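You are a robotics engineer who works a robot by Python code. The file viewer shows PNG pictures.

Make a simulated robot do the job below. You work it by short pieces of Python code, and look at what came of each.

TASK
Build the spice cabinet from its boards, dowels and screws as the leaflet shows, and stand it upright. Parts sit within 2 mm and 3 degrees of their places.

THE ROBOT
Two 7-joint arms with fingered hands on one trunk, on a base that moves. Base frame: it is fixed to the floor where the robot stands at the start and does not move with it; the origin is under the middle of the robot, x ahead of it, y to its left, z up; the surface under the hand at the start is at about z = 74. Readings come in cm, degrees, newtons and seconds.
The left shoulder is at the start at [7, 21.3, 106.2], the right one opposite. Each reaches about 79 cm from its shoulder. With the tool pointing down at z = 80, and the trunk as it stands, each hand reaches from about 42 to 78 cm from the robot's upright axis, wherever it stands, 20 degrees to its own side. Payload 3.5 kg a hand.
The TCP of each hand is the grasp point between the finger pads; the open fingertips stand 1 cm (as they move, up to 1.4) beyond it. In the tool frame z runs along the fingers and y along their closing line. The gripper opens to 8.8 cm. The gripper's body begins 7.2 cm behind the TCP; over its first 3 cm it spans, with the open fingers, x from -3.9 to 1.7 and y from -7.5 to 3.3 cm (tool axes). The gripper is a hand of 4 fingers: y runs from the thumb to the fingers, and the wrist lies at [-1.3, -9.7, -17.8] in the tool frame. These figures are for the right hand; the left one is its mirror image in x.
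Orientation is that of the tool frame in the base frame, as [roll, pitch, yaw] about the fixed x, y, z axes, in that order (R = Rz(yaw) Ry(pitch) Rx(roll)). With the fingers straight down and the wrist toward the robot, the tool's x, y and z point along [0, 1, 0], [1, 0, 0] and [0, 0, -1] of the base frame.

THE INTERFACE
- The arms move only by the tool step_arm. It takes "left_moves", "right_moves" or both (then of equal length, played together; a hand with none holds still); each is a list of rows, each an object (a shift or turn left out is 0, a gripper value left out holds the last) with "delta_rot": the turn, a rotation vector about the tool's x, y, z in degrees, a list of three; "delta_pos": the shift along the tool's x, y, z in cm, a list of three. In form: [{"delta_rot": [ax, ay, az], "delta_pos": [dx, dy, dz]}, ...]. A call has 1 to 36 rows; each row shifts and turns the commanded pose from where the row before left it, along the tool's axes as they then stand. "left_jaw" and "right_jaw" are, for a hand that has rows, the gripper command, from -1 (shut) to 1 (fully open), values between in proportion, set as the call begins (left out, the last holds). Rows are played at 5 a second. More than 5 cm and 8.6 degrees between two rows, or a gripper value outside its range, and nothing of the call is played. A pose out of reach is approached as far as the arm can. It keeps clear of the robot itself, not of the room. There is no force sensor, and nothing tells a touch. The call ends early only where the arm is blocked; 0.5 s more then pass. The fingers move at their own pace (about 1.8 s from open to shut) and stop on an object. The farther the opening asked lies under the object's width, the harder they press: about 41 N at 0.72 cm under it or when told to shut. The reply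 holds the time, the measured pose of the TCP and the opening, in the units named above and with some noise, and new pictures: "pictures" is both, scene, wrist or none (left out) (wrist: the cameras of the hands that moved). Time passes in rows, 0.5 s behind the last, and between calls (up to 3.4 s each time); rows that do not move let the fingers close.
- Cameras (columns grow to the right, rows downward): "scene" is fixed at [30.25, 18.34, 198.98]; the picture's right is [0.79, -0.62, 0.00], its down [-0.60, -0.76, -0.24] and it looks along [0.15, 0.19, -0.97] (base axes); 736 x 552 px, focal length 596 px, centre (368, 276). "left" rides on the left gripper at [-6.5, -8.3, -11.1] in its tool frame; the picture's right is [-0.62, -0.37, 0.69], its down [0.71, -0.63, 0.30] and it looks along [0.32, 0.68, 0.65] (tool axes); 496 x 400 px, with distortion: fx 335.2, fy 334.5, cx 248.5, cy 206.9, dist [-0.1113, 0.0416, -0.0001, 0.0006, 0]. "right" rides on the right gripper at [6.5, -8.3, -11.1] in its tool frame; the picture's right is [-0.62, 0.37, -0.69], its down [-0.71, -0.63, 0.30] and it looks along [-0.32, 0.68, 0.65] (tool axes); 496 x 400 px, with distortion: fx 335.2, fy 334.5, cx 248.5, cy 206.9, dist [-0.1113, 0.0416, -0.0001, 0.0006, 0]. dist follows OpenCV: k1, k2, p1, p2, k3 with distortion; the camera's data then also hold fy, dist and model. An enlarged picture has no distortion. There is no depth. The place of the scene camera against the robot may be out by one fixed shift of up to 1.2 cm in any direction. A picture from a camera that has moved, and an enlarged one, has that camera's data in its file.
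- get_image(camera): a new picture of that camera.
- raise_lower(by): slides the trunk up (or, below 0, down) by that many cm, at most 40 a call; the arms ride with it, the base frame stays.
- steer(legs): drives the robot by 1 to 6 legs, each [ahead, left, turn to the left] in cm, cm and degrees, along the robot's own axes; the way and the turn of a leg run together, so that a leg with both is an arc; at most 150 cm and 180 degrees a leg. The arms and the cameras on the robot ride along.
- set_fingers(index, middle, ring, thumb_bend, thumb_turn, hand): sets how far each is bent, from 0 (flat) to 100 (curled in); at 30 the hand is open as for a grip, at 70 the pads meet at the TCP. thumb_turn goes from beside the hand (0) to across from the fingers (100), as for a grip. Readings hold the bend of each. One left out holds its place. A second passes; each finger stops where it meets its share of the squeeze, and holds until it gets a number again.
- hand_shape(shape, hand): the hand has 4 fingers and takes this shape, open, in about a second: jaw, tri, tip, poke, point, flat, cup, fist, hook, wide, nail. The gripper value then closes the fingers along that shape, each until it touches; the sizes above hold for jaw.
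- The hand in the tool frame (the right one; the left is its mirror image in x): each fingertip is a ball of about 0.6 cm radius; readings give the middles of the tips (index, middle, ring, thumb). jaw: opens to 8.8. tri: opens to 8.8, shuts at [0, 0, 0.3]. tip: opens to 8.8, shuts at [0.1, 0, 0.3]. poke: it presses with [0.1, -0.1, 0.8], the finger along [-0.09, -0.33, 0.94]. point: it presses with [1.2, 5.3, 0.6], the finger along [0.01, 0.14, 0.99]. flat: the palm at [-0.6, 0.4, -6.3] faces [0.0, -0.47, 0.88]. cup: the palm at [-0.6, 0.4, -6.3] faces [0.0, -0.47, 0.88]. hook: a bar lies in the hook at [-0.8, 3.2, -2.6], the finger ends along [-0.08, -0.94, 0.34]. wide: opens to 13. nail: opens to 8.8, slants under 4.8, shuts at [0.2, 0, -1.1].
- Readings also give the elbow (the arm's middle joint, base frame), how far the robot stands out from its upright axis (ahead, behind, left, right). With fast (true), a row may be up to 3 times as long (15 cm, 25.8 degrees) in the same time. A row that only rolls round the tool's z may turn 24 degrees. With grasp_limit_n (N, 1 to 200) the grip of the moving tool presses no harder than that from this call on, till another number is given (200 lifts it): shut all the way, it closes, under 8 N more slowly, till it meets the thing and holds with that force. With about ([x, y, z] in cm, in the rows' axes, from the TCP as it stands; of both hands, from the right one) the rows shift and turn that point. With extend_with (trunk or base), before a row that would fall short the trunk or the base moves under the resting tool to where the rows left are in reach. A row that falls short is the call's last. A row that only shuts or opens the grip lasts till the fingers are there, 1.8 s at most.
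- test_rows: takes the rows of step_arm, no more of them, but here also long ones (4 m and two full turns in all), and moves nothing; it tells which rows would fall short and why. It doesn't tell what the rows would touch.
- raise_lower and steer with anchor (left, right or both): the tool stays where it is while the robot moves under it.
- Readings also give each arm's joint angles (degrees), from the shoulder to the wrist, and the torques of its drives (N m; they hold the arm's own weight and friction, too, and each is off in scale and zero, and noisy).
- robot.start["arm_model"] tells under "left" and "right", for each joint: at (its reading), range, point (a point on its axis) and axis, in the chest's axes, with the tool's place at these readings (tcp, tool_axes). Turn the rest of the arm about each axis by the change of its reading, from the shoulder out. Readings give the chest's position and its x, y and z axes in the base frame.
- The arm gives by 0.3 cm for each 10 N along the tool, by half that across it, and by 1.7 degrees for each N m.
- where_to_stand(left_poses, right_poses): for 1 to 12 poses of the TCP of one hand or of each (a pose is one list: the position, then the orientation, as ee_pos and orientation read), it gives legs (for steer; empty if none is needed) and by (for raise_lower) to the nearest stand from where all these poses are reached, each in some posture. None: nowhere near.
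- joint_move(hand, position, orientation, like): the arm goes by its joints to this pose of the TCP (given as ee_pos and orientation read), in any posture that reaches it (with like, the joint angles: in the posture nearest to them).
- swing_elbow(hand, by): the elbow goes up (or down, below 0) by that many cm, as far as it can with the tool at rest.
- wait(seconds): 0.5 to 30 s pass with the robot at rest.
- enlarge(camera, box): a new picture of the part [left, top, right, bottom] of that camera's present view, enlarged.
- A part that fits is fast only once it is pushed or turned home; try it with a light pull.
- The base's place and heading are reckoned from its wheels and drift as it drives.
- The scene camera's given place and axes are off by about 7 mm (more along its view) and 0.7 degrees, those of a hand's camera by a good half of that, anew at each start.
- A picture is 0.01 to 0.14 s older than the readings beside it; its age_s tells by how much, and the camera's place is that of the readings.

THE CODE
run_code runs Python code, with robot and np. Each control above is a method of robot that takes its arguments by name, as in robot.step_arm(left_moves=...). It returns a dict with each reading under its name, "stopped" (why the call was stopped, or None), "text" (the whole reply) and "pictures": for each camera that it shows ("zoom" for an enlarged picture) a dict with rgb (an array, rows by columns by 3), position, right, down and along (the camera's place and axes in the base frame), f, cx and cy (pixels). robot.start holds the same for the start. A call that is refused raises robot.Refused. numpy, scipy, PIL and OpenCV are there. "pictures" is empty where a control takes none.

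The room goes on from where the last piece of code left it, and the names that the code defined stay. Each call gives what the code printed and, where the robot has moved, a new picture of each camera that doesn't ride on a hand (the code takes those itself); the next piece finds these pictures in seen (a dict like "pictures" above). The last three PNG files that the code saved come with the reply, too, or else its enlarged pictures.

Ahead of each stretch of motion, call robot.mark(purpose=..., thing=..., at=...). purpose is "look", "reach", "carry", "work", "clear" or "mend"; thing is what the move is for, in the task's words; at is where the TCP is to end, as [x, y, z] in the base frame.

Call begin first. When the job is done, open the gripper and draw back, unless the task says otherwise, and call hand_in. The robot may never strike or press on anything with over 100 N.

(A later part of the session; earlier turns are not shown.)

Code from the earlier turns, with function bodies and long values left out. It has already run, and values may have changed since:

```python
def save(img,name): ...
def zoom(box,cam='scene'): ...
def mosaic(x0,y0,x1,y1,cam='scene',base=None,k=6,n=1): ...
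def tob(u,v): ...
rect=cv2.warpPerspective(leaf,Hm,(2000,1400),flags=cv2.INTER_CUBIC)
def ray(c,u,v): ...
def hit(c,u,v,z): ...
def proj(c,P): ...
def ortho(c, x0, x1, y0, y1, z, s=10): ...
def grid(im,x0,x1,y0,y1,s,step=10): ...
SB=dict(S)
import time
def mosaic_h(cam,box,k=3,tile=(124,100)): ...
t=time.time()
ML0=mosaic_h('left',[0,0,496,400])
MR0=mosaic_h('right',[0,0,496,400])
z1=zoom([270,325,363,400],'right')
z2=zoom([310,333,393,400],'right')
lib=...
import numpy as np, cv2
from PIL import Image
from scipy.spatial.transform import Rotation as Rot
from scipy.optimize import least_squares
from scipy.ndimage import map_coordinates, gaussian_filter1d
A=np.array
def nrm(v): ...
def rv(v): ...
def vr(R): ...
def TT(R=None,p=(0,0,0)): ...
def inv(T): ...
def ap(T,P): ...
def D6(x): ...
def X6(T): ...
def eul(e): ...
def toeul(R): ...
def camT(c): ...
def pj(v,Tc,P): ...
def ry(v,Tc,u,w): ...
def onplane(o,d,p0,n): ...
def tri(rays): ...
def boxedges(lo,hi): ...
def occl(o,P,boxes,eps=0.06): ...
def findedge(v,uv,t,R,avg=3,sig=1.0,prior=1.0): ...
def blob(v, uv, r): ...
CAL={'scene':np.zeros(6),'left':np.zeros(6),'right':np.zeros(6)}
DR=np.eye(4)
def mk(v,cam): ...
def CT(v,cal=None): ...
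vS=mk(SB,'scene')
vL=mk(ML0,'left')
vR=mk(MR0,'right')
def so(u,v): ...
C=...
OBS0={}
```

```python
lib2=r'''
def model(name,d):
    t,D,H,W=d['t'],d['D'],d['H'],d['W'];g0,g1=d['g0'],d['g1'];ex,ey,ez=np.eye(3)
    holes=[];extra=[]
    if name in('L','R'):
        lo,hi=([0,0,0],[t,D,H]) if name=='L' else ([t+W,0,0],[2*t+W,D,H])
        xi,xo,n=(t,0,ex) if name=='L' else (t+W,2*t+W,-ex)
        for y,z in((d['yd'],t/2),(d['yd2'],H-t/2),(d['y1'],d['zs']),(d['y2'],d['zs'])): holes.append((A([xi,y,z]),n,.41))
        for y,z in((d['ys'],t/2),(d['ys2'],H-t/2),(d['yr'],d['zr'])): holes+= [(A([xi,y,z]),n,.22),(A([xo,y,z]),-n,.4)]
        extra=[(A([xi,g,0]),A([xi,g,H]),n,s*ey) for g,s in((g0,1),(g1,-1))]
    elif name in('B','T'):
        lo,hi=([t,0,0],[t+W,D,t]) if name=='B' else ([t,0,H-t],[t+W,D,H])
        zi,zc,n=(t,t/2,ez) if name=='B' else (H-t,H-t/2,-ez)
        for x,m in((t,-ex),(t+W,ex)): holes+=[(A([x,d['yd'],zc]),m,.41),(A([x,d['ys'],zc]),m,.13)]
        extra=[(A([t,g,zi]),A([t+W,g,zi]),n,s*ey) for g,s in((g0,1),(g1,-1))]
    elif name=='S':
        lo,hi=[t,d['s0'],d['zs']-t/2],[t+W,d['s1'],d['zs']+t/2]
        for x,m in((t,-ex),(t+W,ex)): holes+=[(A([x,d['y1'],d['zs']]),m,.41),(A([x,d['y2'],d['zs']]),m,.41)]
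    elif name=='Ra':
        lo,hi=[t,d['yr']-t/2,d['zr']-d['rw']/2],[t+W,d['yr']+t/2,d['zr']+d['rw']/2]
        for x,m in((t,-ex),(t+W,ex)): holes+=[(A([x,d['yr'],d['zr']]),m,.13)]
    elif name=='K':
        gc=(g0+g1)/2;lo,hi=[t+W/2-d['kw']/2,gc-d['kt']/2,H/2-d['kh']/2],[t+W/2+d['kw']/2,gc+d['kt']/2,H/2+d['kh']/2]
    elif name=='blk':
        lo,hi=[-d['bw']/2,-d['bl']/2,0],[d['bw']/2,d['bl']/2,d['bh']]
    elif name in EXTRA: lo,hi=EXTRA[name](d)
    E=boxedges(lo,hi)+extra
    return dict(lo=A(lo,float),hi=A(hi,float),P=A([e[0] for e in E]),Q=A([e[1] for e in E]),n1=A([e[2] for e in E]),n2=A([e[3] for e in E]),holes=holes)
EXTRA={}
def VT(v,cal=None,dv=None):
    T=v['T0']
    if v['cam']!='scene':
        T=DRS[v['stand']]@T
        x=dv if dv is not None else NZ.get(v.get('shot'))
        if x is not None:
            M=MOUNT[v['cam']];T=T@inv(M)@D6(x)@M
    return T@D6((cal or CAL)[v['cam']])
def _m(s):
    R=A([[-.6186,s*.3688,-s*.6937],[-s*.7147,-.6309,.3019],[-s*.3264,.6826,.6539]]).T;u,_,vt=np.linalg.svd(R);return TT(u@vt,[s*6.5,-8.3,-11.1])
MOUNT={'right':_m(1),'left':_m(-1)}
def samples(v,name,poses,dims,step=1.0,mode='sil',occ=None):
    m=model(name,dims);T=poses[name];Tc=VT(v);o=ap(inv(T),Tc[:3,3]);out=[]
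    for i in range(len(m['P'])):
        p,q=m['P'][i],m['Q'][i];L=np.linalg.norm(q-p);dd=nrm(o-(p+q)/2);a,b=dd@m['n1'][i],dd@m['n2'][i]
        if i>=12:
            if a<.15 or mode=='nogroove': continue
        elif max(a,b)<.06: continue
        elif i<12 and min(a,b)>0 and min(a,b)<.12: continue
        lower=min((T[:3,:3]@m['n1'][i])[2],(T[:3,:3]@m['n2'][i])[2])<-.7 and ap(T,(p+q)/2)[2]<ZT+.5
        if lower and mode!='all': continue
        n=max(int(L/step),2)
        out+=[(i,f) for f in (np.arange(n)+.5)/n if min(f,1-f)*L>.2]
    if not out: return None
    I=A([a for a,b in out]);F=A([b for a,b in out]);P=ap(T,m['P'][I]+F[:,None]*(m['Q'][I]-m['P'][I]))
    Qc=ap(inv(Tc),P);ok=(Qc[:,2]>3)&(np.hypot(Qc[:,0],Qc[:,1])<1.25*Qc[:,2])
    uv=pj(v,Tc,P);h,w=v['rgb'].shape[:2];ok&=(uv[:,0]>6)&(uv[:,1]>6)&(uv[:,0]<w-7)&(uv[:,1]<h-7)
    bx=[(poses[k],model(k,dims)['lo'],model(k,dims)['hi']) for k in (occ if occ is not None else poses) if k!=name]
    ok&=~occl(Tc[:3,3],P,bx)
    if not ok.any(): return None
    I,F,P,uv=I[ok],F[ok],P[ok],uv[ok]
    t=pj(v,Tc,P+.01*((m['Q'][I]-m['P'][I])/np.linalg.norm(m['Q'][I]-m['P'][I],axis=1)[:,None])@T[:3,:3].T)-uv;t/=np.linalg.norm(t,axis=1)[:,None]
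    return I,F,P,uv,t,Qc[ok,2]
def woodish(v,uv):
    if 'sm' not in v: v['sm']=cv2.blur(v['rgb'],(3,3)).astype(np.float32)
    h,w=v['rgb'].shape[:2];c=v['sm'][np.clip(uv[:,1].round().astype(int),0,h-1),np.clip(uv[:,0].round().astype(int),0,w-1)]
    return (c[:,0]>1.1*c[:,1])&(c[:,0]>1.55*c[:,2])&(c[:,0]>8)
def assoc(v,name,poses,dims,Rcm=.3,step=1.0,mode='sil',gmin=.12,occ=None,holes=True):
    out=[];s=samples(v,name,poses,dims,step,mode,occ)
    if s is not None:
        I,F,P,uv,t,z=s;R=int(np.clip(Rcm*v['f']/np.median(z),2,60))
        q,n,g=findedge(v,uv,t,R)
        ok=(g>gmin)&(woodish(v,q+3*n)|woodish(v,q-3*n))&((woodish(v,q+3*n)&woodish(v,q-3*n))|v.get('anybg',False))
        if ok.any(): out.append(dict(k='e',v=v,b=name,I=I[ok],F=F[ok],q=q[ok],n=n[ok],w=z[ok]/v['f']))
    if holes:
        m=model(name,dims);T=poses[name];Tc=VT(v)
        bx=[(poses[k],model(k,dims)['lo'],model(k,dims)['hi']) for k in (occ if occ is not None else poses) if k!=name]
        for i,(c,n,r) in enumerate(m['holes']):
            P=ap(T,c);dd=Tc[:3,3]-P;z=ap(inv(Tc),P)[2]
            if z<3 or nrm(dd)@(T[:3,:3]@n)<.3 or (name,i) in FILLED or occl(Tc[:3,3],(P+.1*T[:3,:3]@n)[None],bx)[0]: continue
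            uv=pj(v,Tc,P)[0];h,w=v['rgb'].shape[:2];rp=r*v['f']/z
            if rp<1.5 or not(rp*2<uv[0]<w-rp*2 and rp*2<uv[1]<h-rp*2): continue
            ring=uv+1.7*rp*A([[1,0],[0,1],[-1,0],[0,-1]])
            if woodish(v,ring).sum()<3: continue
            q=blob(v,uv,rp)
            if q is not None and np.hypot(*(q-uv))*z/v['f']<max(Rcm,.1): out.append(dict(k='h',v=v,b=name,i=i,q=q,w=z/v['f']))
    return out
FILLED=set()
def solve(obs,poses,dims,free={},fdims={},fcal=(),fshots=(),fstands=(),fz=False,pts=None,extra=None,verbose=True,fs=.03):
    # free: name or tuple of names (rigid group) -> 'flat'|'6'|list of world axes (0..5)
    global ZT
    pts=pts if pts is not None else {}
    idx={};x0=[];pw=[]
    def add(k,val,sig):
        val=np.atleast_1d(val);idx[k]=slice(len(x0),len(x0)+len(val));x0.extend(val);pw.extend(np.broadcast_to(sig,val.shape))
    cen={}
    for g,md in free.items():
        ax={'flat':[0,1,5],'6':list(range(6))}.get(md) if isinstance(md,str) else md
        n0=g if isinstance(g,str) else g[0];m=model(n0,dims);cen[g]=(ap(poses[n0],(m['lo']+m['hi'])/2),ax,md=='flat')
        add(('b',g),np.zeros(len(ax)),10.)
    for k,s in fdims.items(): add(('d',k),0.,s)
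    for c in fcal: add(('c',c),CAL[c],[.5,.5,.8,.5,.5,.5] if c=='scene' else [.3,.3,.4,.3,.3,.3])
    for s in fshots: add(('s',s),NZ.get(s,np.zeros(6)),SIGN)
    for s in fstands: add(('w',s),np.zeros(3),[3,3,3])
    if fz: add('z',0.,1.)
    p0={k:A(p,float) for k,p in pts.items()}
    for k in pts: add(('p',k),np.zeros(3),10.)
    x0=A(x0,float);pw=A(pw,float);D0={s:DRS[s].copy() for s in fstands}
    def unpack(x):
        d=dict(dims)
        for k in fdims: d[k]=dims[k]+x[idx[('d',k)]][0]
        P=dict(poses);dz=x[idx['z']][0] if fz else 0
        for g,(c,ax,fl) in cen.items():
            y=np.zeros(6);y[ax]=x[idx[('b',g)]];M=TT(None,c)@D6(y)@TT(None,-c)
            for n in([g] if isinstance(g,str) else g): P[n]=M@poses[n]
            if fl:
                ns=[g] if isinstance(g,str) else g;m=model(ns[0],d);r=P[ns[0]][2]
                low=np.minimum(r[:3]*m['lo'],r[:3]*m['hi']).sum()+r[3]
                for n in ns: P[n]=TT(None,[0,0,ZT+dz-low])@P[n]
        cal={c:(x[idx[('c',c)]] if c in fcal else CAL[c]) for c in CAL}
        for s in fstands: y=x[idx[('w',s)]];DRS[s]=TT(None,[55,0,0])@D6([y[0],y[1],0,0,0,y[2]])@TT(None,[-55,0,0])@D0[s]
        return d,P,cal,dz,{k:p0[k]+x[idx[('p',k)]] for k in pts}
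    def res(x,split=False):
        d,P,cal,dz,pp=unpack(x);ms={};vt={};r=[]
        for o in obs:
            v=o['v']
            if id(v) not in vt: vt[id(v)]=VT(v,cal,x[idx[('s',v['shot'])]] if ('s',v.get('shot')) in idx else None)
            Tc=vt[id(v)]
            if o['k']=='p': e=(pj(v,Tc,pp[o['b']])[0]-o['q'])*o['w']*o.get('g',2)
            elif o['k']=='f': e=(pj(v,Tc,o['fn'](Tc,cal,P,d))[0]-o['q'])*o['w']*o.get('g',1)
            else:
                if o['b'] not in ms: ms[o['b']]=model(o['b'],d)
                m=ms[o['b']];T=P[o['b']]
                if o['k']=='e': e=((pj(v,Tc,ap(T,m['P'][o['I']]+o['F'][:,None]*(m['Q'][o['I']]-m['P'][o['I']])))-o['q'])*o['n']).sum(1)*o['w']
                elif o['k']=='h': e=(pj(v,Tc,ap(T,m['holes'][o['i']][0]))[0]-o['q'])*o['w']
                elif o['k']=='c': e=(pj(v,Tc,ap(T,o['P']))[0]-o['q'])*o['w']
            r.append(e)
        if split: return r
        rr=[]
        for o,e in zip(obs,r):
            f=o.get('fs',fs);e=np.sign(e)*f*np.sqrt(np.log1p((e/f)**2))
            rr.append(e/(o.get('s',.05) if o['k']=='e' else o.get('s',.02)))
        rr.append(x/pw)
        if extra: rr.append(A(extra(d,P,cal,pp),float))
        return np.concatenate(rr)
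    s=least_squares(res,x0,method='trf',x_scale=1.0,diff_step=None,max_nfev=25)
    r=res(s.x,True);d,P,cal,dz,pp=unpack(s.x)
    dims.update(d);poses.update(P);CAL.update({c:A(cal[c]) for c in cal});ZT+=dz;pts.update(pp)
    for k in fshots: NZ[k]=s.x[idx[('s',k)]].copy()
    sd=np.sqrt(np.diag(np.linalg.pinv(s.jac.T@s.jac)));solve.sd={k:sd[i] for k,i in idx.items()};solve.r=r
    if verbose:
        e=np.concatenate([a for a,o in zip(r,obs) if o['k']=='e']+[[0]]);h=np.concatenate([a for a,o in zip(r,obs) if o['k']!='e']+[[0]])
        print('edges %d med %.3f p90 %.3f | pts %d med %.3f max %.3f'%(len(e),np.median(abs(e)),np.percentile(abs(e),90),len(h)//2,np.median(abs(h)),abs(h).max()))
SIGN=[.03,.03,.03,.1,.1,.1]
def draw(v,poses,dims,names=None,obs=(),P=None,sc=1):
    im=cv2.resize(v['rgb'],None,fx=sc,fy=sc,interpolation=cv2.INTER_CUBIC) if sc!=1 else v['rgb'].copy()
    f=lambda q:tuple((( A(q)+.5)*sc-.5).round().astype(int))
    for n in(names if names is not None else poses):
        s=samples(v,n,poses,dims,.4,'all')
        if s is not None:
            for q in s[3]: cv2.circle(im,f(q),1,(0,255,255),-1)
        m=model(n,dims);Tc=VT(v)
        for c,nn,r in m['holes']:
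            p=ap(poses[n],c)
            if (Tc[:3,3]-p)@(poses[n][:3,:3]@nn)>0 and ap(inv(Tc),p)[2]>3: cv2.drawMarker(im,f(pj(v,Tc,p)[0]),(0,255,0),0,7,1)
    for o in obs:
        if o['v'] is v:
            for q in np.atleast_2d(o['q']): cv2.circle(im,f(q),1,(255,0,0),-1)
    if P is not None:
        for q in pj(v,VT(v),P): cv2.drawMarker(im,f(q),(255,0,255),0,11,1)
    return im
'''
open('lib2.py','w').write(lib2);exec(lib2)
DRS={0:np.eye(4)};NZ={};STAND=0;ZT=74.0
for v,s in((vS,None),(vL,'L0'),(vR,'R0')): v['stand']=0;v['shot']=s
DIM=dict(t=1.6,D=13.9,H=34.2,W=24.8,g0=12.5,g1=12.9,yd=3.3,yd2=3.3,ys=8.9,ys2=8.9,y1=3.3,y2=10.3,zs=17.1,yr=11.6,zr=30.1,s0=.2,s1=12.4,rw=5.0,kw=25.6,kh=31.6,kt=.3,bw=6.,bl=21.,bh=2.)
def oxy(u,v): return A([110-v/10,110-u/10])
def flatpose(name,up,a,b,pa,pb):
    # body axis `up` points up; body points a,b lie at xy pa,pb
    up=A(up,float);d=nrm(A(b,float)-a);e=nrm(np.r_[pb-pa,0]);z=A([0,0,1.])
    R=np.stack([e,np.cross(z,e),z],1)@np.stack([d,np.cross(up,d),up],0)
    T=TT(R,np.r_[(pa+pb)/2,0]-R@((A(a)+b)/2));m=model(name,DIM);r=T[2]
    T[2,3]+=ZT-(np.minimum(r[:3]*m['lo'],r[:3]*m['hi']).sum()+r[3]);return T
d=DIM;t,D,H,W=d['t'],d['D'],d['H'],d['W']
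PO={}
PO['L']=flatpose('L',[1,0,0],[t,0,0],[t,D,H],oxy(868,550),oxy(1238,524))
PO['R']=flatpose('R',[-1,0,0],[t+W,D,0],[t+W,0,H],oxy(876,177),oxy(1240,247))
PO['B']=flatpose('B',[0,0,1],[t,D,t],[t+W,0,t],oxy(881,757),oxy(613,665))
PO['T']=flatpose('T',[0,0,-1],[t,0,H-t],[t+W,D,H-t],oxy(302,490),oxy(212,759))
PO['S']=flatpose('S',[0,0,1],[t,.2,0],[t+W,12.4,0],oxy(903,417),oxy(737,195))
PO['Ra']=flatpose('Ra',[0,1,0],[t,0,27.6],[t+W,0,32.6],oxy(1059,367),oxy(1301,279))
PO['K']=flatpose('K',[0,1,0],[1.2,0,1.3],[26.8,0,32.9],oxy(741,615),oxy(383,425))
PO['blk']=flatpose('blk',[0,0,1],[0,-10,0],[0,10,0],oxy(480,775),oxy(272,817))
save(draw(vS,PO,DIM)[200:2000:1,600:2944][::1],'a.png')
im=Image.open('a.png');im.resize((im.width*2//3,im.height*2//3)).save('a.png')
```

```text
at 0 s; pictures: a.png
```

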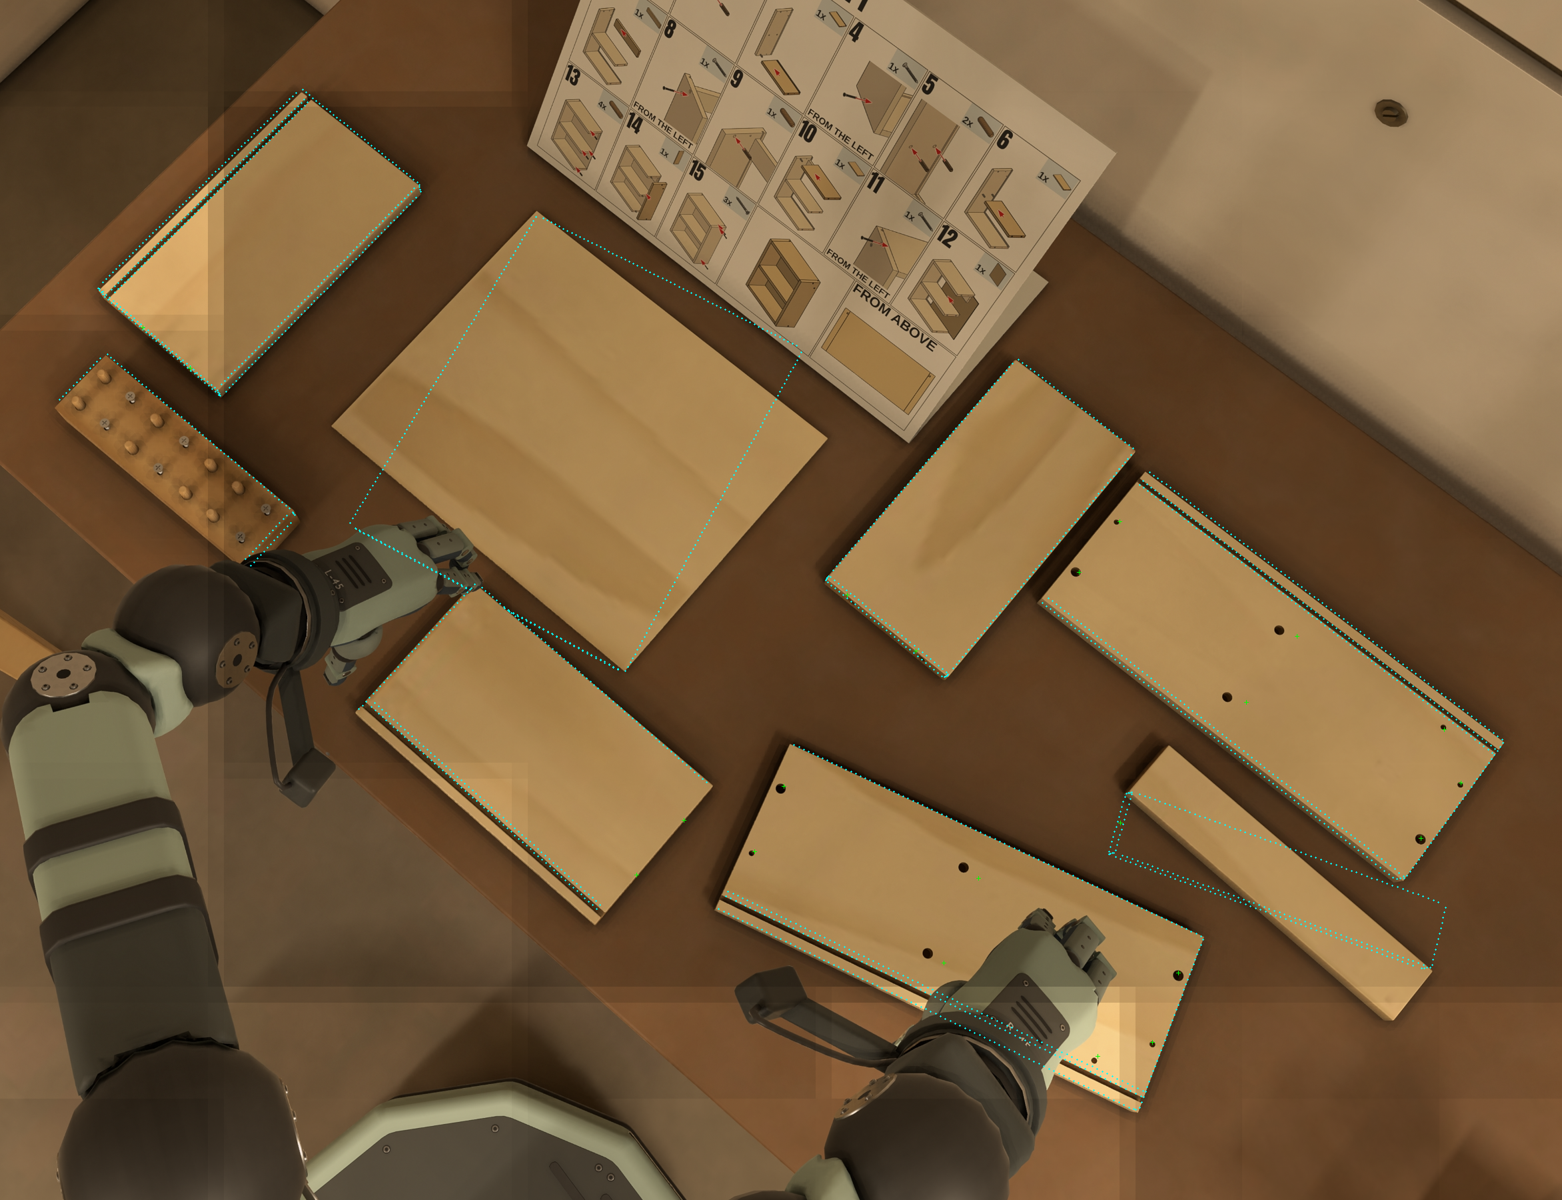

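```python
lib2=lib2.replace("        elif i<12 and min(a,b)>0 and min(a,b)<.12: continue\n","").replace("elif max(a,b)<.06","elif max(a,b)<.1");open('lib2.py','w').write(lib2);exec(lib2)
DIM.update(zs=15.9,yr=11.8,g0=12.6,g1=13.0)
PO['Ra']=flatpose('Ra',[0,-1,0],[t,0,27.6],[t+W,0,32.6],oxy(1059,367),oxy(1301,279))
PO['K']=flatpose('K',[0,-1,0],[1.2,0,1.3],[26.8,0,32.9],oxy(742,615),oxy(380,425))
B7=['L','R','B','T','S','Ra','K']
alld={k:.5 for k in DIM if k not in('t','kt','bw','bl','bh')}
vS['anybg']=False
for Rc in(.6,.4,.2):
    ob=sum([assoc(vS,n,PO,DIM,Rc,mode='nogroove' if Rc>.3 else 'sil') for n in B7],[])
    solve(ob,PO,DIM,{n:'flat' for n in B7},alld,fs=Rc/4)
print({k:round(v,2) for k,v in DIM.items()})
# hand cameras: start from the holes
hid={'Lb_dow':('L',0),'Lt_dow':('L',1),'Lm1':('L',2),'Lm2':('L',3),'Lb_scr':('L',4),'Lt_scr':('L',6),'Lr':('L',8),'Rb_dow':('R',0),'Rt_dow':('R',1),'Rm1':('R',2),'Rm2':('R',3),'Rb_scr':('R',4),'Rt_scr':('R',6),'Rr':('R',8)}
oh=[]
for k,(b,i) in hid.items():
    for v,q in OBS0[k]: oh.append(dict(k='h',v=v,b=b,i=i,q=q,w=np.linalg.norm(VT(v)[:3,3]-PO[b][:3,3])/v['f'],fs=1.))
for v,b,P,q in((vL,'K',None,(933,455)),(vL,'K',None,(1290,655)),(vL,'B',None,(1126,947)),(vL,'B',None,(1529,427)),(vL,'S',None,(861,282)),(vL,'S',None,(1260,160)),(vR,'S',None,(300,99)),(vR,'S',None,(465,254))):
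    m=model(b,DIM);cs=m['P'][:12];cs=np.vstack([cs,m['Q'][:12]]);w=ap(PO[b],cs);cs=cs[w[:,2]>w[:,2].max()-.1]
    e=np.linalg.norm(pj(v,VT(v),ap(PO[b],cs))-q,axis=1);print(b,e.min().round(1))
    oh.append(dict(k='c',v=v,b=b,P=cs[e.argmin()],q=A(q,float),w=50/v['f'],fs=1.,s=.05))
solve(ob+oh,PO,DIM,{n:'flat' for n in B7},alld,fcal=CAL.keys(),fz=True,fs=.1)
for Rc in(.4,.25,.15):
    ob0=sum([assoc(v,n,PO,DIM,Rc) for n in B7 for v in(vS,vL,vR)],[])
    solve(ob0,PO,DIM,{n:'flat' for n in B7},{**alld,'t':.1},fcal=CAL.keys(),fz=True,fs=Rc/5)
print({k:round(v,2) for k,v in DIM.items()},ZT,{k:v.round(2) for k,v in CAL.items()})
save(draw(vL,PO,DIM,B7,ob0),'b.png');save(draw(vR,PO,DIM,B7,ob0)[:1100,:900],'c.png')
```

```text
edges 585 med 0.022 p90 0.098 | pts 13 med 0.011 max 0.047
edges 594 med 0.018 p90 0.088 | pts 14 med 0.009 max 0.034
edges 709 med 0.014 p90 0.084 | pts 14 med 0.008 max 0.037
{'t': 1.6, 'D': np.float64(14.13), 'H': np.float64(34.41), 'W': np.float64(24.95), 'g0': np.float64(12.64), 'g1': np.float64(12.95), 'yd': np.float64(3.53), 'yd2': np.float64(3.53), 'ys': np.float64(9.05), 'ys2': np.float64(9.06), 'y1': np.float64(3.03), 'y2': np.float64(10.17), 'zs': np.float64(15.91), 'yr': np.float64(12.04), 'zr': np.float64(30.14), 's0': np.float64(0.13), 's1': np.float64(12.47), 'rw': np.float64(5.01), 'kw': np.float64(25.96), 'kh': np.float64(31.91), 'kt': 0.3, 'bw': 6.0, 'bl': 21.0, 'bh': 2.0}
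K 35.3
K 53.5
B 43.0
B 65.1
S 30.9
S 51.6
S 27.9
S 27.6
edges 709 med 0.014 p90 0.069 | pts 51 med 0.007 max 0.088
edges 1582 med 0.010 p90 0.034 | pts 29 med 0.004 max 0.024
edges 1578 med 0.007 p90 0.033 | pts 29 med 0.004 max 0.023
edges 1575 med 0.006 p90 0.032 | pts 29 med 0.003 max 0.018
{'t': np.float64(1.53), 'D': np.float64(14.09), 'H': np.float64(34.17), 'W': np.float64(25.06), 'g0': np.float64(12.92), 'g1': np.float64(12.92), 'yd': np.float64(3.53), 'yd2': np.float64(3.52), 'ys': np.float64(9.05), 'ys2': np.float64(9.04), 'y1': np.float64(3.02), 'y2': np.float64(10.15), 'zs': np.float64(15.83), 'yr': np.float64(12.01), 'zr': np.float64(29.94), 's0': np.float64(0.14), 's1': np.float64(12.48), 'rw': np.float64(5.0), 'kw': np.float64(26.09), 'kh': np.float64(32.19), 'kt': 0.3, 'bw': 6.0, 'bl': 21.0, 'bh': 2.0} 73.78842592966083 {'scene': array([ 0.44,  0.21,  0.32,  0.81, -0.67,  0.15]), 'left': array([0.05, 0.22, 0.11, 0.09, 0.18, 0.08]), 'right': array([ 0.15, -0.08, -0.2 ,  0.21, -0.  ,  0.02])}
at 0 s; pictures: b.png, c.png
```

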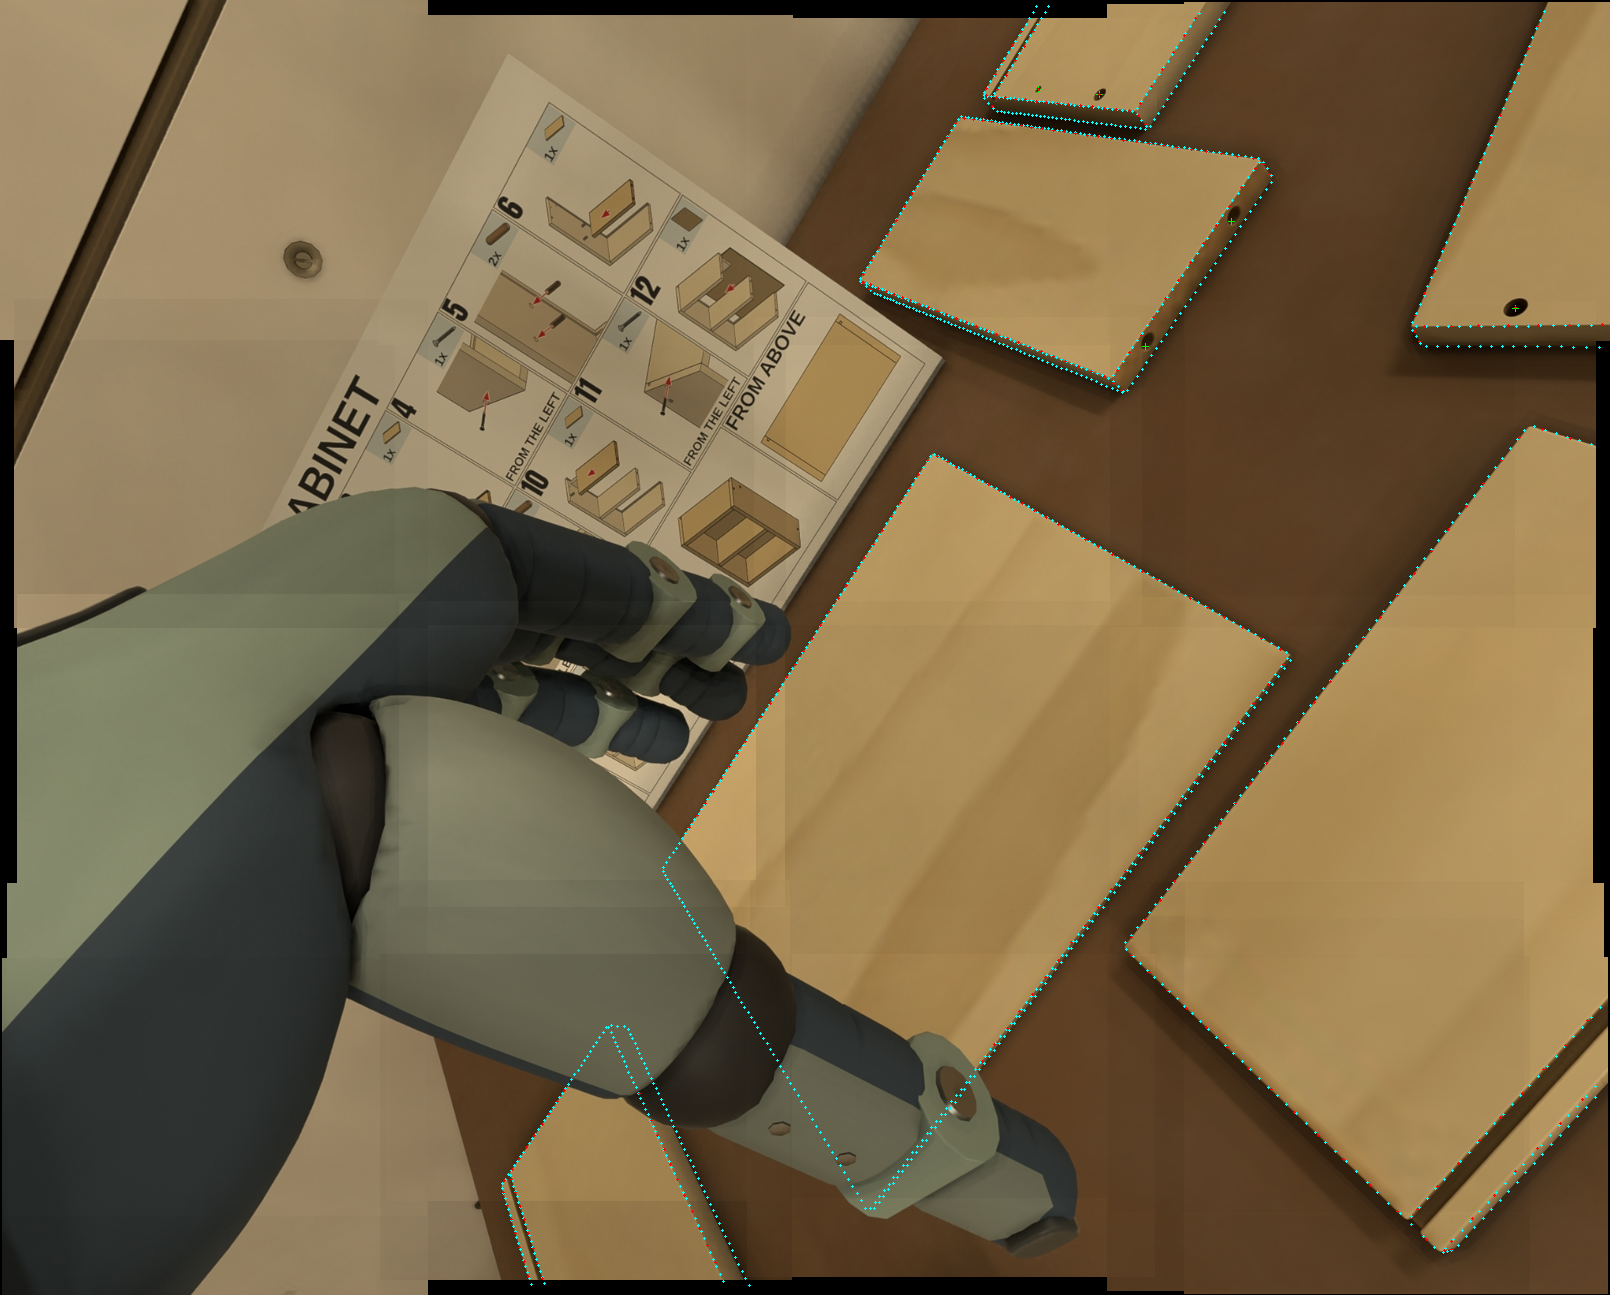

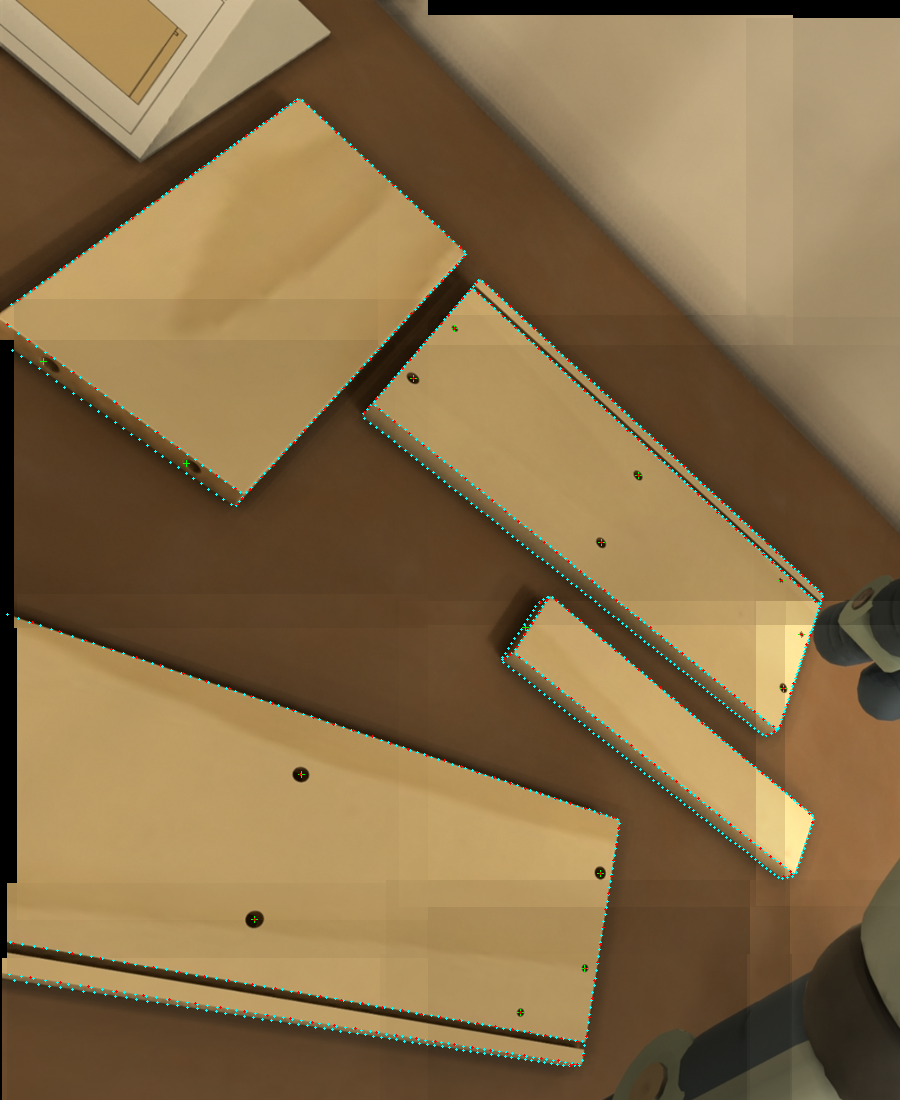

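```python
def recenter(fn):
    old={n:(model(n,DIM)['lo']+model(n,DIM)['hi'])/2 for n in PO};fn()
    for n in PO: PO[n]=PO[n]@TT(None,old[n]-(model(n,DIM)['lo']+model(n,DIM)['hi'])/2)
recenter(lambda:DIM.update(t=1.5,D=14.,H=34.,W=25.,g0=12.85,g1=13.25,s0=.4,s1=12.7,y1=3.,y2=10.1,yd=3.5,yd2=3.5,ys=9.,ys2=9.))
fd={k:.3 for k in('zs','yr','zr','rw','kw','kh','y1','y2','s0','s1')}
for Rc in(.2,.15):
    ob0=sum([assoc(v,n,PO,DIM,Rc,mode='nogroove') for n in B7 for v in(vS,vL,vR)],[])
    solve(ob0,PO,DIM,{n:'flat' for n in B7},fd,fcal=CAL.keys(),fz=True,fs=Rc/5,fshots=['L0','R0'])
print({k:round(float(v),2) for k,v in DIM.items()},ZT,{k:v.round(2) for k,v in CAL.items()},solve.sd['z'],solve.sd[('c','left')])
def patch(v,T,o,ax,ay,w,h,s):
    # rectified patch of a plane in body coordinates
    a=(np.arange(int(w*s))+.5)/s;b=(np.arange(int(h*s))+.5)/s
    P=A(o,float)+a[None,:,None]*A(ax)+b[:,None,None]*A(ay)
    uv=pj(v,VT(v),ap(T,P.reshape(-1,3))).reshape(len(b),len(a),2).astype(np.float32)
    return cv2.remap(v['rgb'],uv[...,0],uv[...,1],cv2.INTER_CUBIC)
def ticks(im,s,x0,y0,step=.5):
    im=im.copy()
    for k in np.arange(np.ceil(x0/step)*step,x0+im.shape[1]/s,step):
        u=int((k-x0)*s);cv2.line(im,(u,0),(u,8),(0,255,255),1);cv2.putText(im,'%g'%round(k,2),(u+1,20),0,.35,(255,255,255),1)
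    for k in np.arange(np.ceil(y0/step)*step,y0+im.shape[0]/s,step):
        u=int((k-y0)*s);cv2.line(im,(0,u),(8,u),(0,255,255),1);cv2.putText(im,'%g'%round(k,2),(9,u+4),0,.35,(255,255,255),1)
    return im
ps=[patch(vS,PO['L'],[1.5,12,-.5],[0,1,0],[0,0,1],2.5,3,100),patch(vR,PO['L'],[1.5,12,31.5],[0,1,0],[0,0,1],2.5,3,100),patch(vS,PO['R'],[26.5,12,-.5],[0,1,0],[0,0,1],2.5,3,100),patch(vL,PO['B'],[1,12,1.5],[0,1,0],[1,0,0],2.5,3,100),patch(vL,PO['B'],[24,12,1.5],[0,1,0],[1,0,0],2.5,3,100)]
save(np.hstack([ticks(p,100,12,0) for p in ps]),'a.png')
# table edges
e=[onplane(*ry(vS,VT(vS),u*4,w*4),[0,0,ZT],[0,0,1]) for u,w in((124,201),(268,326.5),(440,478),(318,12))]
print(np.round(e,2))
TH=np.radians(10.7);WT=TT(rv([0,0,10.7]))
print(ap(inv(WT),e).round(2))
im=patch(vS,WT,[115,95,ZT],[0,-1,0],[-1,0,0],160,95,10)
for u in range(20,115,10): cv2.line(im,(0,(115-u)*10),(1600,(115-u)*10),(0,255,255),1);cv2.putText(im,str(u),(2,(115-u)*10-2),0,.5,(255,255,255),1)
for w in range(-60,95,10): cv2.line(im,((95-w)*10,0),((95-w)*10,950),(0,255,255),1);cv2.putText(im,str(w),((95-w)*10+2,12),0,.5,(255,255,255),1)
save(im,'b.png')
```

```text
edges 1195 med 0.010 p90 0.029 | pts 28 med 0.004 max 0.021
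edges 1163 med 0.009 p90 0.025 | pts 29 med 0.004 max 0.023
{'t': 1.5, 'D': 14.0, 'H': 34.0, 'W': 25.0, 'g0': 12.85, 'g1': 13.25, 'yd': 3.5, 'yd2': 3.5, 'ys': 9.0, 'ys2': 9.0, 'y1': 3.0, 'y2': 10.1, 'zs': 15.75, 'yr': 11.95, 'zr': 29.79, 's0': 0.41, 's1': 12.69, 'rw': 4.98, 'kw': 25.98, 'kh': 32.04, 'kt': 0.3, 'bw': 6.0, 'bl': 21.0, 'bh': 2.0} 74.07223309965426 {'scene': array([ 0.44,  0.34,  0.62,  0.87, -0.67,  0.14]), 'left': array([-0.  ,  0.16,  0.06,  0.09,  0.15,  0.08]), 'right': array([ 0.1 , -0.1 , -0.23,  0.22,  0.  ,  0.04])} [0.22747284] [0.20544178 0.20391539 0.24850727 0.15771948 0.11295465 0.15166072]
[[ 17.43  92.03  74.07]
 [ 26.15  48.92  74.07]
 [ 35.16   3.23  74.07]
 [ 81.15 104.38  74.07]]
[[34.22 87.2  74.07]
 [34.78 43.21 74.07]
 [35.14 -3.35 74.07]
 [99.11 87.5  74.07]]
at 0 s; pictures: a.png, b.png
```

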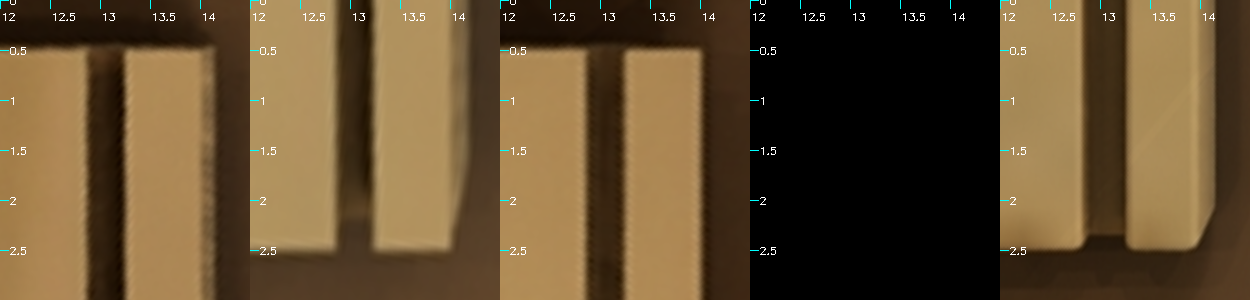

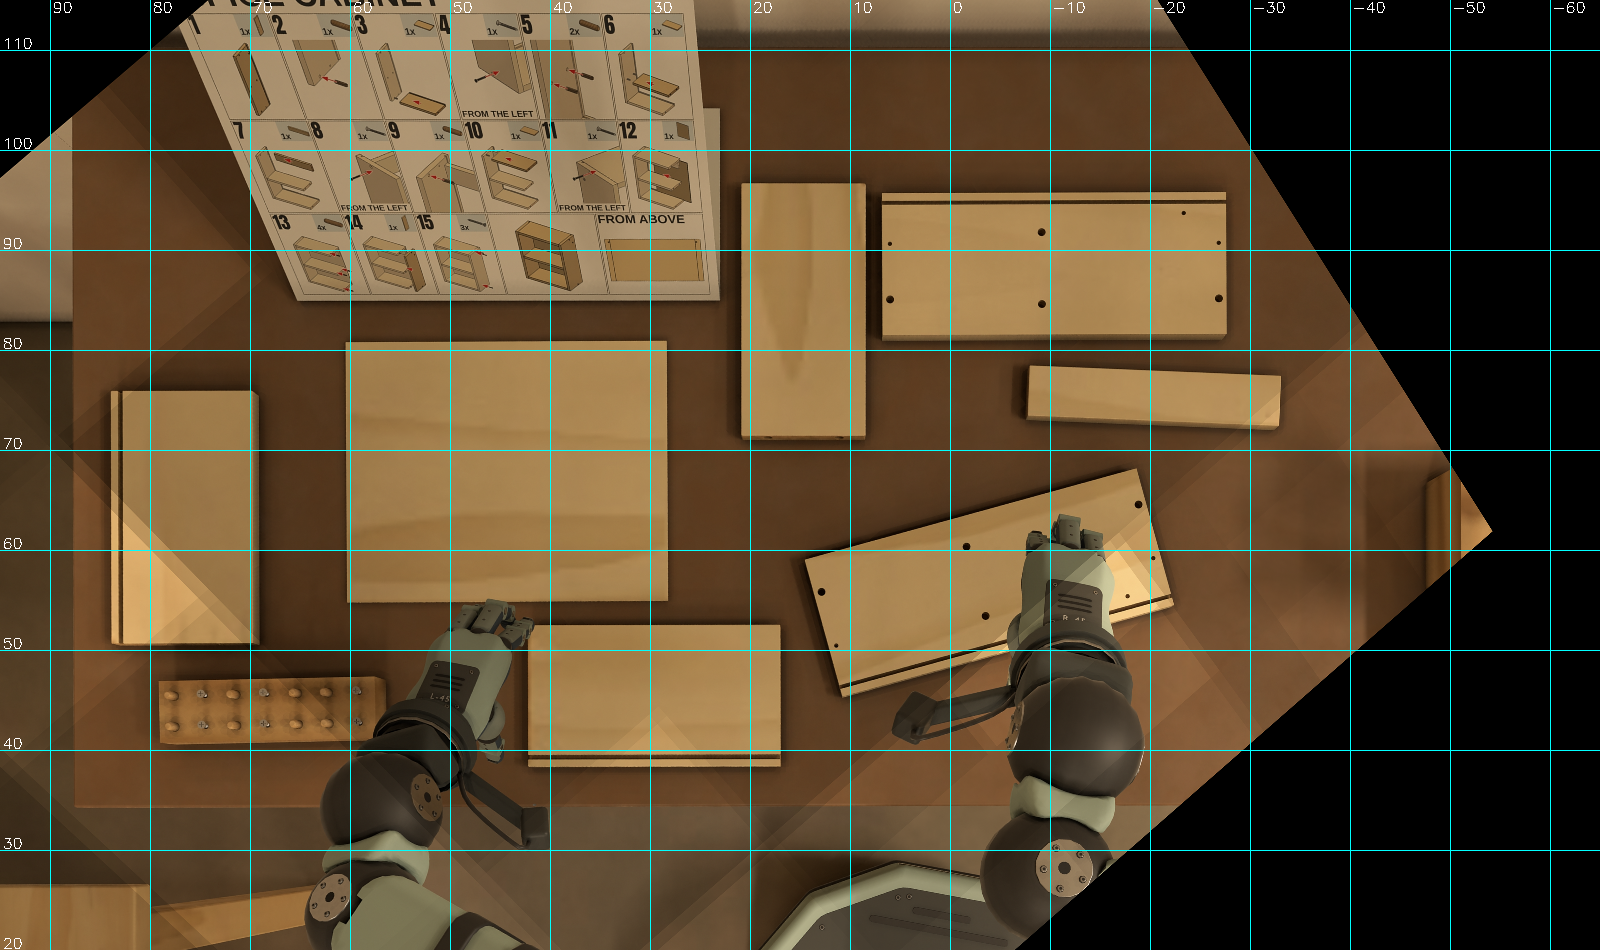

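```python
lib3=r'''
AM=robot.start['arm_model']
def fk(h,q):
    m=AM[h];T=np.eye(4);pts=[];axs=[]
    for i in range(7):
        p=A(m['point'][i]);a=nrm(m['axis'][i]);pts.append(ap(T,p));axs.append(T[:3,:3]@a)
        R=rv(a*(q[i]-m['at'][i]));T=T@TT(R,p-R@p)
    u,_,vt=np.linalg.svd(A(m['tool_axes']).T)
    return T@TT(u@vt,m['tcp']),A(pts),A(axs)
def ik(h,Tc,q0,it=60):
    rg=A(AM[h]['range']);lo,hi=rg[:,0]+2,rg[:,1]-2;mid=rg.mean(1);hw=(hi-lo)/2;q=np.clip(A(q0,float),lo,hi)
    for k in range(it):
        T,P,X=fk(h,q);e=np.r_[Tc[:3,3]-T[:3,3],np.radians(vr(Tc[:3,:3]@T[:3,:3].T))*20]
        J=np.vstack([np.cross(X,T[:3,3]-P).T,X.T*20]);x=(q-mid)/hw;w=1/(1+30*np.abs(x)**8);Jw=J*w
        Ji=(w[:,None]*J.T)@np.linalg.inv(Jw@J.T+.5*np.eye(6));dq=Ji@e
        if k<it-10: dq+=(np.eye(7)-Ji@J)@(-.25*np.sign(x)*np.abs(x)**5)
        dq=np.degrees(dq);dq*=min(1,20/max(abs(dq).max(),1e-6));q=np.clip(q+dq,lo,hi)
    T,P,X=fk(h,q);e=np.r_[Tc[:3,3]-T[:3,3],np.radians(vr(Tc[:3,:3]@T[:3,:3].T))*20]
    return q,np.linalg.norm(e),np.minimum(q-rg[:,0],rg[:,1]-q).min(),P
def chest(b): return TT(rv([0,0,b[2]]),[b[0],b[1],b[3]])@TT(None,[.4,.2,0])
SEEDS=[[60,30,0,80,0,0,0],[20,30,-40,90,0,0,60],[20,30,40,90,0,0,-60],[120,10,-60,90,-40,-20,0],[120,10,60,90,40,-20,0]]
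def reach(h,Ts,b,q0=None,show=True):
    C=chest(b);best=None
    for s in([q0] if q0 is not None else SEEDS):
        q=s;o=[]
        for T in Ts:
            q,e,m,P=ik(h,inv(C)@T,q,40);o.append((q,e,m,ap(C,P)))
        sc=min(m-10*e for q,e,m,P in o)
        if best is None or sc>best[0]: best=(sc,o)
    if show:
        for q,e,m,P in best[1]: print(' q',q.round(0),'err %.1f mar %.0f'%(e,m),'elb',P[3].round(0),'wr',P[5].round(0))
    return best[0]
def ori(z,y):
    z=nrm(z);y=nrm(A(y,float)-np.dot(y,z)*z);return np.stack([np.cross(y,z),y,z],1)
def PS(p,z,y): return TT(ori(z,y),p)
def up(T,dz): return TT(None,[0,0,dz])@T
def sh(T,d): return TT(None,d)@T
def rot_about(T,p,r): return TT(None,p)@TT(rv(r))@TT(None,-A(p,float))@T
def interp(T0,T1,f): return TT(T0[:3,:3]@rv(vr(T0[:3,:3].T@T1[:3,:3])*f),T0[:3,3]*(1-f)+T1[:3,3]*f)
def meas_rep(h,r=None): r=r or RD; return TT(eul(r[h+'_orientation']),r[h+'_ee_pos'])
def meas(h): return DRS[STAND]@meas_rep(h)
def cur(h): return DRS[STAND]@CMD[h]
def basew():
    x,y,a=RD['robot x, y, heading'];T=DRS[STAND]@TT(rv([0,0,a]),[x,y,0]);return A([T[0,3],T[1,3],vr(T[:3,:3])[2],RD['chest position'][2]])
def traj(T0,wps,v=20,w=38,sm=.5):
    # wps: list of T or (T,speed); returns poses at 5 Hz
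    ks=[T0];ts=[0]
    for x in wps:
        T,s=(x if isinstance(x,tuple) else (x,v));a=ks[-1]
        dt=max(np.linalg.norm(T[:3,3]-a[:3,3])/s,np.linalg.norm(vr(a[:3,:3].T@T[:3,:3]))/(w*min(1,max(s/12,.15))),1e-3);ks.append(T);ts.append(ts[-1]+dt)
    n=int(np.ceil((ts[-1]+sm)/.2));out=[];ts=A(ts)
    def at(t):
        t=np.clip(t,0,ts[-1]);i=min(np.searchsorted(ts,t,'right')-1,len(ks)-2);return interp(ks[i],ks[i+1],(t-ts[i])/(ts[i+1]-ts[i]))
    for k in range(1,n+1):
        Ts=[at(k*(ts[-1]+sm)/n-s) for s in np.linspace(0,sm,7)]
        out.append(TT(Rot.from_matrix([T[:3,:3] for T in Ts]).mean().as_matrix(),np.mean([T[:3,3] for T in Ts],0)))
    out[-1]=ks[-1];return out
def rows(T0,Ts):
    o=[]
    for T in Ts:
        d=inv(T0)@T;o.append(dict(delta_pos=[round(float(x),4) for x in d[:3,3]],delta_rot=[round(float(x),4) for x in vr(d[:3,:3])]));T0=T
    return o
SHOT=[0];LOG=[]
def took(r):
    global RD
    RD=r;SHOT[0]+=1;LOG.append({k:v for k,v in r.items() if k not in('pictures',)})
    if r.get('stopped'): print('STOPPED:',r['stopped'])
    return r
def stat(hs=('left','right')):
    for h in([hs] if isinstance(hs,str) else hs):
        m=meas(h);c=cur(h)
        print(h,'t %.0f'%RD['time_s'],'p',m[:3,3].round(2),'dp',(m[:3,3]-c[:3,3]).round(2),'dr',vr(m[:3,:3]@c[:3,:3].T).round(2),'open',RD[h+'_opening'],'q',np.round(RD[h+'_joint angles']).astype(int).tolist(),'elb',ap(DRS[STAND],RD[h+'_elbow']).round(0))
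def plan(left=None,right=None,pad=0,**kw):
    P={h:(x if isinstance(x,np.ndarray) and x.ndim==3 else traj(cur(h),x if isinstance(x,list) else [x],**kw)) for h,x in(('left',left),('right',right)) if x is not None}
    n=max(len(x) for x in P.values())+pad
    return {h:list(x)+[x[-1]]*(n-len(x)) for h,x in P.items()}
def test(left=None,right=None,**kw):
    P=plan(left,right,**kw);n=len(list(P.values())[0]);k=int(np.ceil(n/36));ii=list(range(n-1,-1,-k))[::-1]
    r=robot.test_rows(**{h+'_moves':rows(cur(h),[x[i] for i in ii]) for h,x in P.items()});print(n,'rows:',r['text'][:600]);return r
def go(left=None,right=None,lj=None,rj=None,lim=None,pad=0,ext=None,quiet=False,**kw):
    P=plan(left,right,pad,**kw);n=len(list(P.values())[0]);k=int(np.ceil(n/36));m=int(np.ceil(n/k))
    for s in range(0,n,m):
        a={h+'_moves':rows(cur(h),x[s:s+m]) for h,x in P.items()}
        if s==0:
            if lj is not None: a['left_jaw']=lj
            if rj is not None: a['right_jaw']=rj
            if lim is not None: a['grasp_limit_n']=lim
        if ext: a['extend_with']=ext
        r=took(robot.step_arm(**a))
        for h,x in P.items(): CMD[h]=inv(DRS[STAND])@x[s:s+m][-1]
        if r.get('stopped'):
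            print(r['text'][:500]);stat(list(P))
            for h in P: CMD[h]=meas_rep(h)
            raise RuntimeError('stopped')
    if not quiet: stat(list(P))
    return r
def jaw(o): return float(np.clip(o/8.8*2-1,-1,1))
def mark(p,thing,T): 
    P=T[:3,3] if np.ndim(T)==2 else T
    robot.mark(purpose=p,thing=thing,at=[round(float(x),1) for x in ap(inv(DRS[STAND]),P)])
def mk(v,cam):
    v=dict(v);v['cam']=cam;v['stand']=STAND;v['shot']=None if cam=='scene' else cam[0].upper()+str(SHOT[0])
    v['T0']=inv(WT)@camT(v) if cam=='scene' else camT(v)
    if cam!='scene': v['H0']=meas_rep(cam);v['tips']=A(RD[cam+'_fingertips'])
    return v
def pic(cam): return mk(robot.get_image(camera=cam)['pictures'][cam],cam)
def zm(cam,box): return mk(robot.enlarge(camera=cam,box=[int(round(x)) for x in box])['pictures']['zoom'],cam)
def base_view(cam):
    if cam=='scene': return dict(cam='scene',T0=vS['T0'],f=596.5,cx=368.,cy=276.)
    return dict(cam=cam,T0=meas_rep(cam)@MOUNT[cam],stand=STAND,f=335.2,fy=334.5,cx=248.5,cy=206.9,dist=[-.1113,.0416,-.0001,.0006,0])
def zat(cam,P,k=None,mar=8):
    # enlarge around world point(s)
    b=base_view(cam);uv=pj(b,VT(b),P);W_,H_=(736,552) if cam=='scene' else(496,400)
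    uv=np.clip(uv,0,[W_,H_]);c=(uv.min(0)+uv.max(0))/2;e=uv.max(0)-uv.min(0)+2*mar
    k=k or max(1,min(6,W_/e[0],H_/e[1]));w,h=W_/k,H_/k
    x=np.clip(c[0]-w/2,0,W_-w);y=np.clip(c[1]-h/2,0,H_-h)
    return zm(cam,[x,y,x+w,y+h])
def corners(n,T=None):
    m=model(n,DIM);return ap(PO[n] if T is None else T,A([[x,y,z] for x in(m['lo'][0],m['hi'][0]) for y in(m['lo'][1],m['hi'][1]) for z in(m['lo'][2],m['hi'][2])]))
def cen(n): return corners(n).mean(0)
def hole(n,i): return ap(PO[n],model(n,DIM)['holes'][i][0])
def tile(ims,name='a.png',cols=None):
    ims=[i['rgb'] if isinstance(i,dict) else i for i in ims];cols=cols or len(ims);h=max(i.shape[0] for i in ims);R=[]
    for k in range(0,len(ims),cols):
        h=max(i.shape[0] for i in ims[k:k+cols]);R.append(np.hstack([np.pad(i,((0,h-i.shape[0]),(0,4),(0,0))) for i in ims[k:k+cols]]))
    w=max(r.shape[1] for r in R);Image.fromarray(np.vstack([np.pad(r,((0,4),(0,w-r.shape[1]),(0,0))) for r in R])).save(name)
def tiles(cam,k=2):
    W_,H_=(736,552) if cam=='scene' else(496,400)
    return [zm(cam,[i*W_/k,j*H_/k,(i+1)*W_/k,(j+1)*H_/k]) for j in range(k) for i in range(k)]
'''
open('lib3.py','w').write(lib3);exec(lib3)
WT=TT(rv([0,0,10.7]))
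DRS[0]=inv(WT);vS['T0']=inv(WT)@vS['T0']
for n in PO: PO[n]=inv(WT)@PO[n]
DIM.update(zs=15.75,yr=11.95,zr=29.8,s0=.4,s1=12.7,rw=5.,kw=26.,kh=32.,y1=3.,y2=10.1)
RD=robot.start;CMD={h:meas_rep(h) for h in('left','right')}
for h in CMD: CMD[h][:3,:3]=eul([180,0,90])
for n in PO: print(n,cen(n).round(2),vr(PO[n][:3,:3]).round(1),corners(n).min(0).round(1),corners(n).max(0).round(1))
print(basew());stat()
for h in CMD: print((DRS[0]@TT(A(RD['chest axes']).T,RD['chest position'])@fk(h,RD[h+'_joint angles'])[0])[:3,3].round(2))
print(X6(inv(meas_rep('left')@MOUNT['left'])@vL['T0']).round(2),X6(inv(meas_rep('right')@MOUNT['right'])@vR['T0']).round(2))
```

```text
L [56.49 -3.75 74.82] [ 80.5 -61.3  80.5] [ 45.2 -22.   74.1] [67.8 14.5 75.6]
R [ 87.98 -10.16  74.82] [ 69.1  69.4 -69.1] [ 80.9 -27.2  74.1] [95.   6.9 75.6]
B [45.26 29.36 74.82] [ 0.   0.  90.1] [38.2 16.8 74.1] [52.3 41.9 75.6]
T [62.93 76.01 74.82] [   0.3 -180.    -0. ] [50.4 69.  74.1] [75.4 83.  75.6]
S [83.43 14.62 74.82] [ 0.  0. -0.] [70.9  8.5 74.1] [95.9 20.8 75.6]
Ra [ 74.92 -20.12  74.83] [-68.2  71.  -71. ] [ 71.9 -32.7  74.1] [77.9 -7.5 75.6]
K [67.75 44.24 74.22] [-90.   -0.2   0.2] [54.7 28.2 74.1] [80.8 60.3 74.4]
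blk [43.31 65.5  75.  ] [0.  0.  0.7] [40.2 55.  74. ] [46.4 76.  76. ]
[ -0.23791201  -0.12805419 -10.9        106.1       ]
left t 0 p [ 43.06  36.43 104.37] dp [0. 0. 0.] dr [0.02 0.1  0.  ] open 8.76 q [167, -1, -71, 119, -54, -27, -29] elb [ 19.  20. 135.]
right t 0 p [ 46.84  -1.34 115.04] dp [0. 0. 0.] dr [-0.1   0.02  0.  ] open 8.76 q [161, -12, 60, 73, 63, -42, -4] elb [ 15. -16. 132.]
[ 42.93  36.28 104.4 ]
[ 46.69  -1.5  115.12]
[ 0.1  -0.04 -0.13  0.17 -0.06 -0.11] [ 0.06  0.09  0.03  0.04 -0.06  0.07]
at 0 s; pictures: none, as the robot has not moved
```

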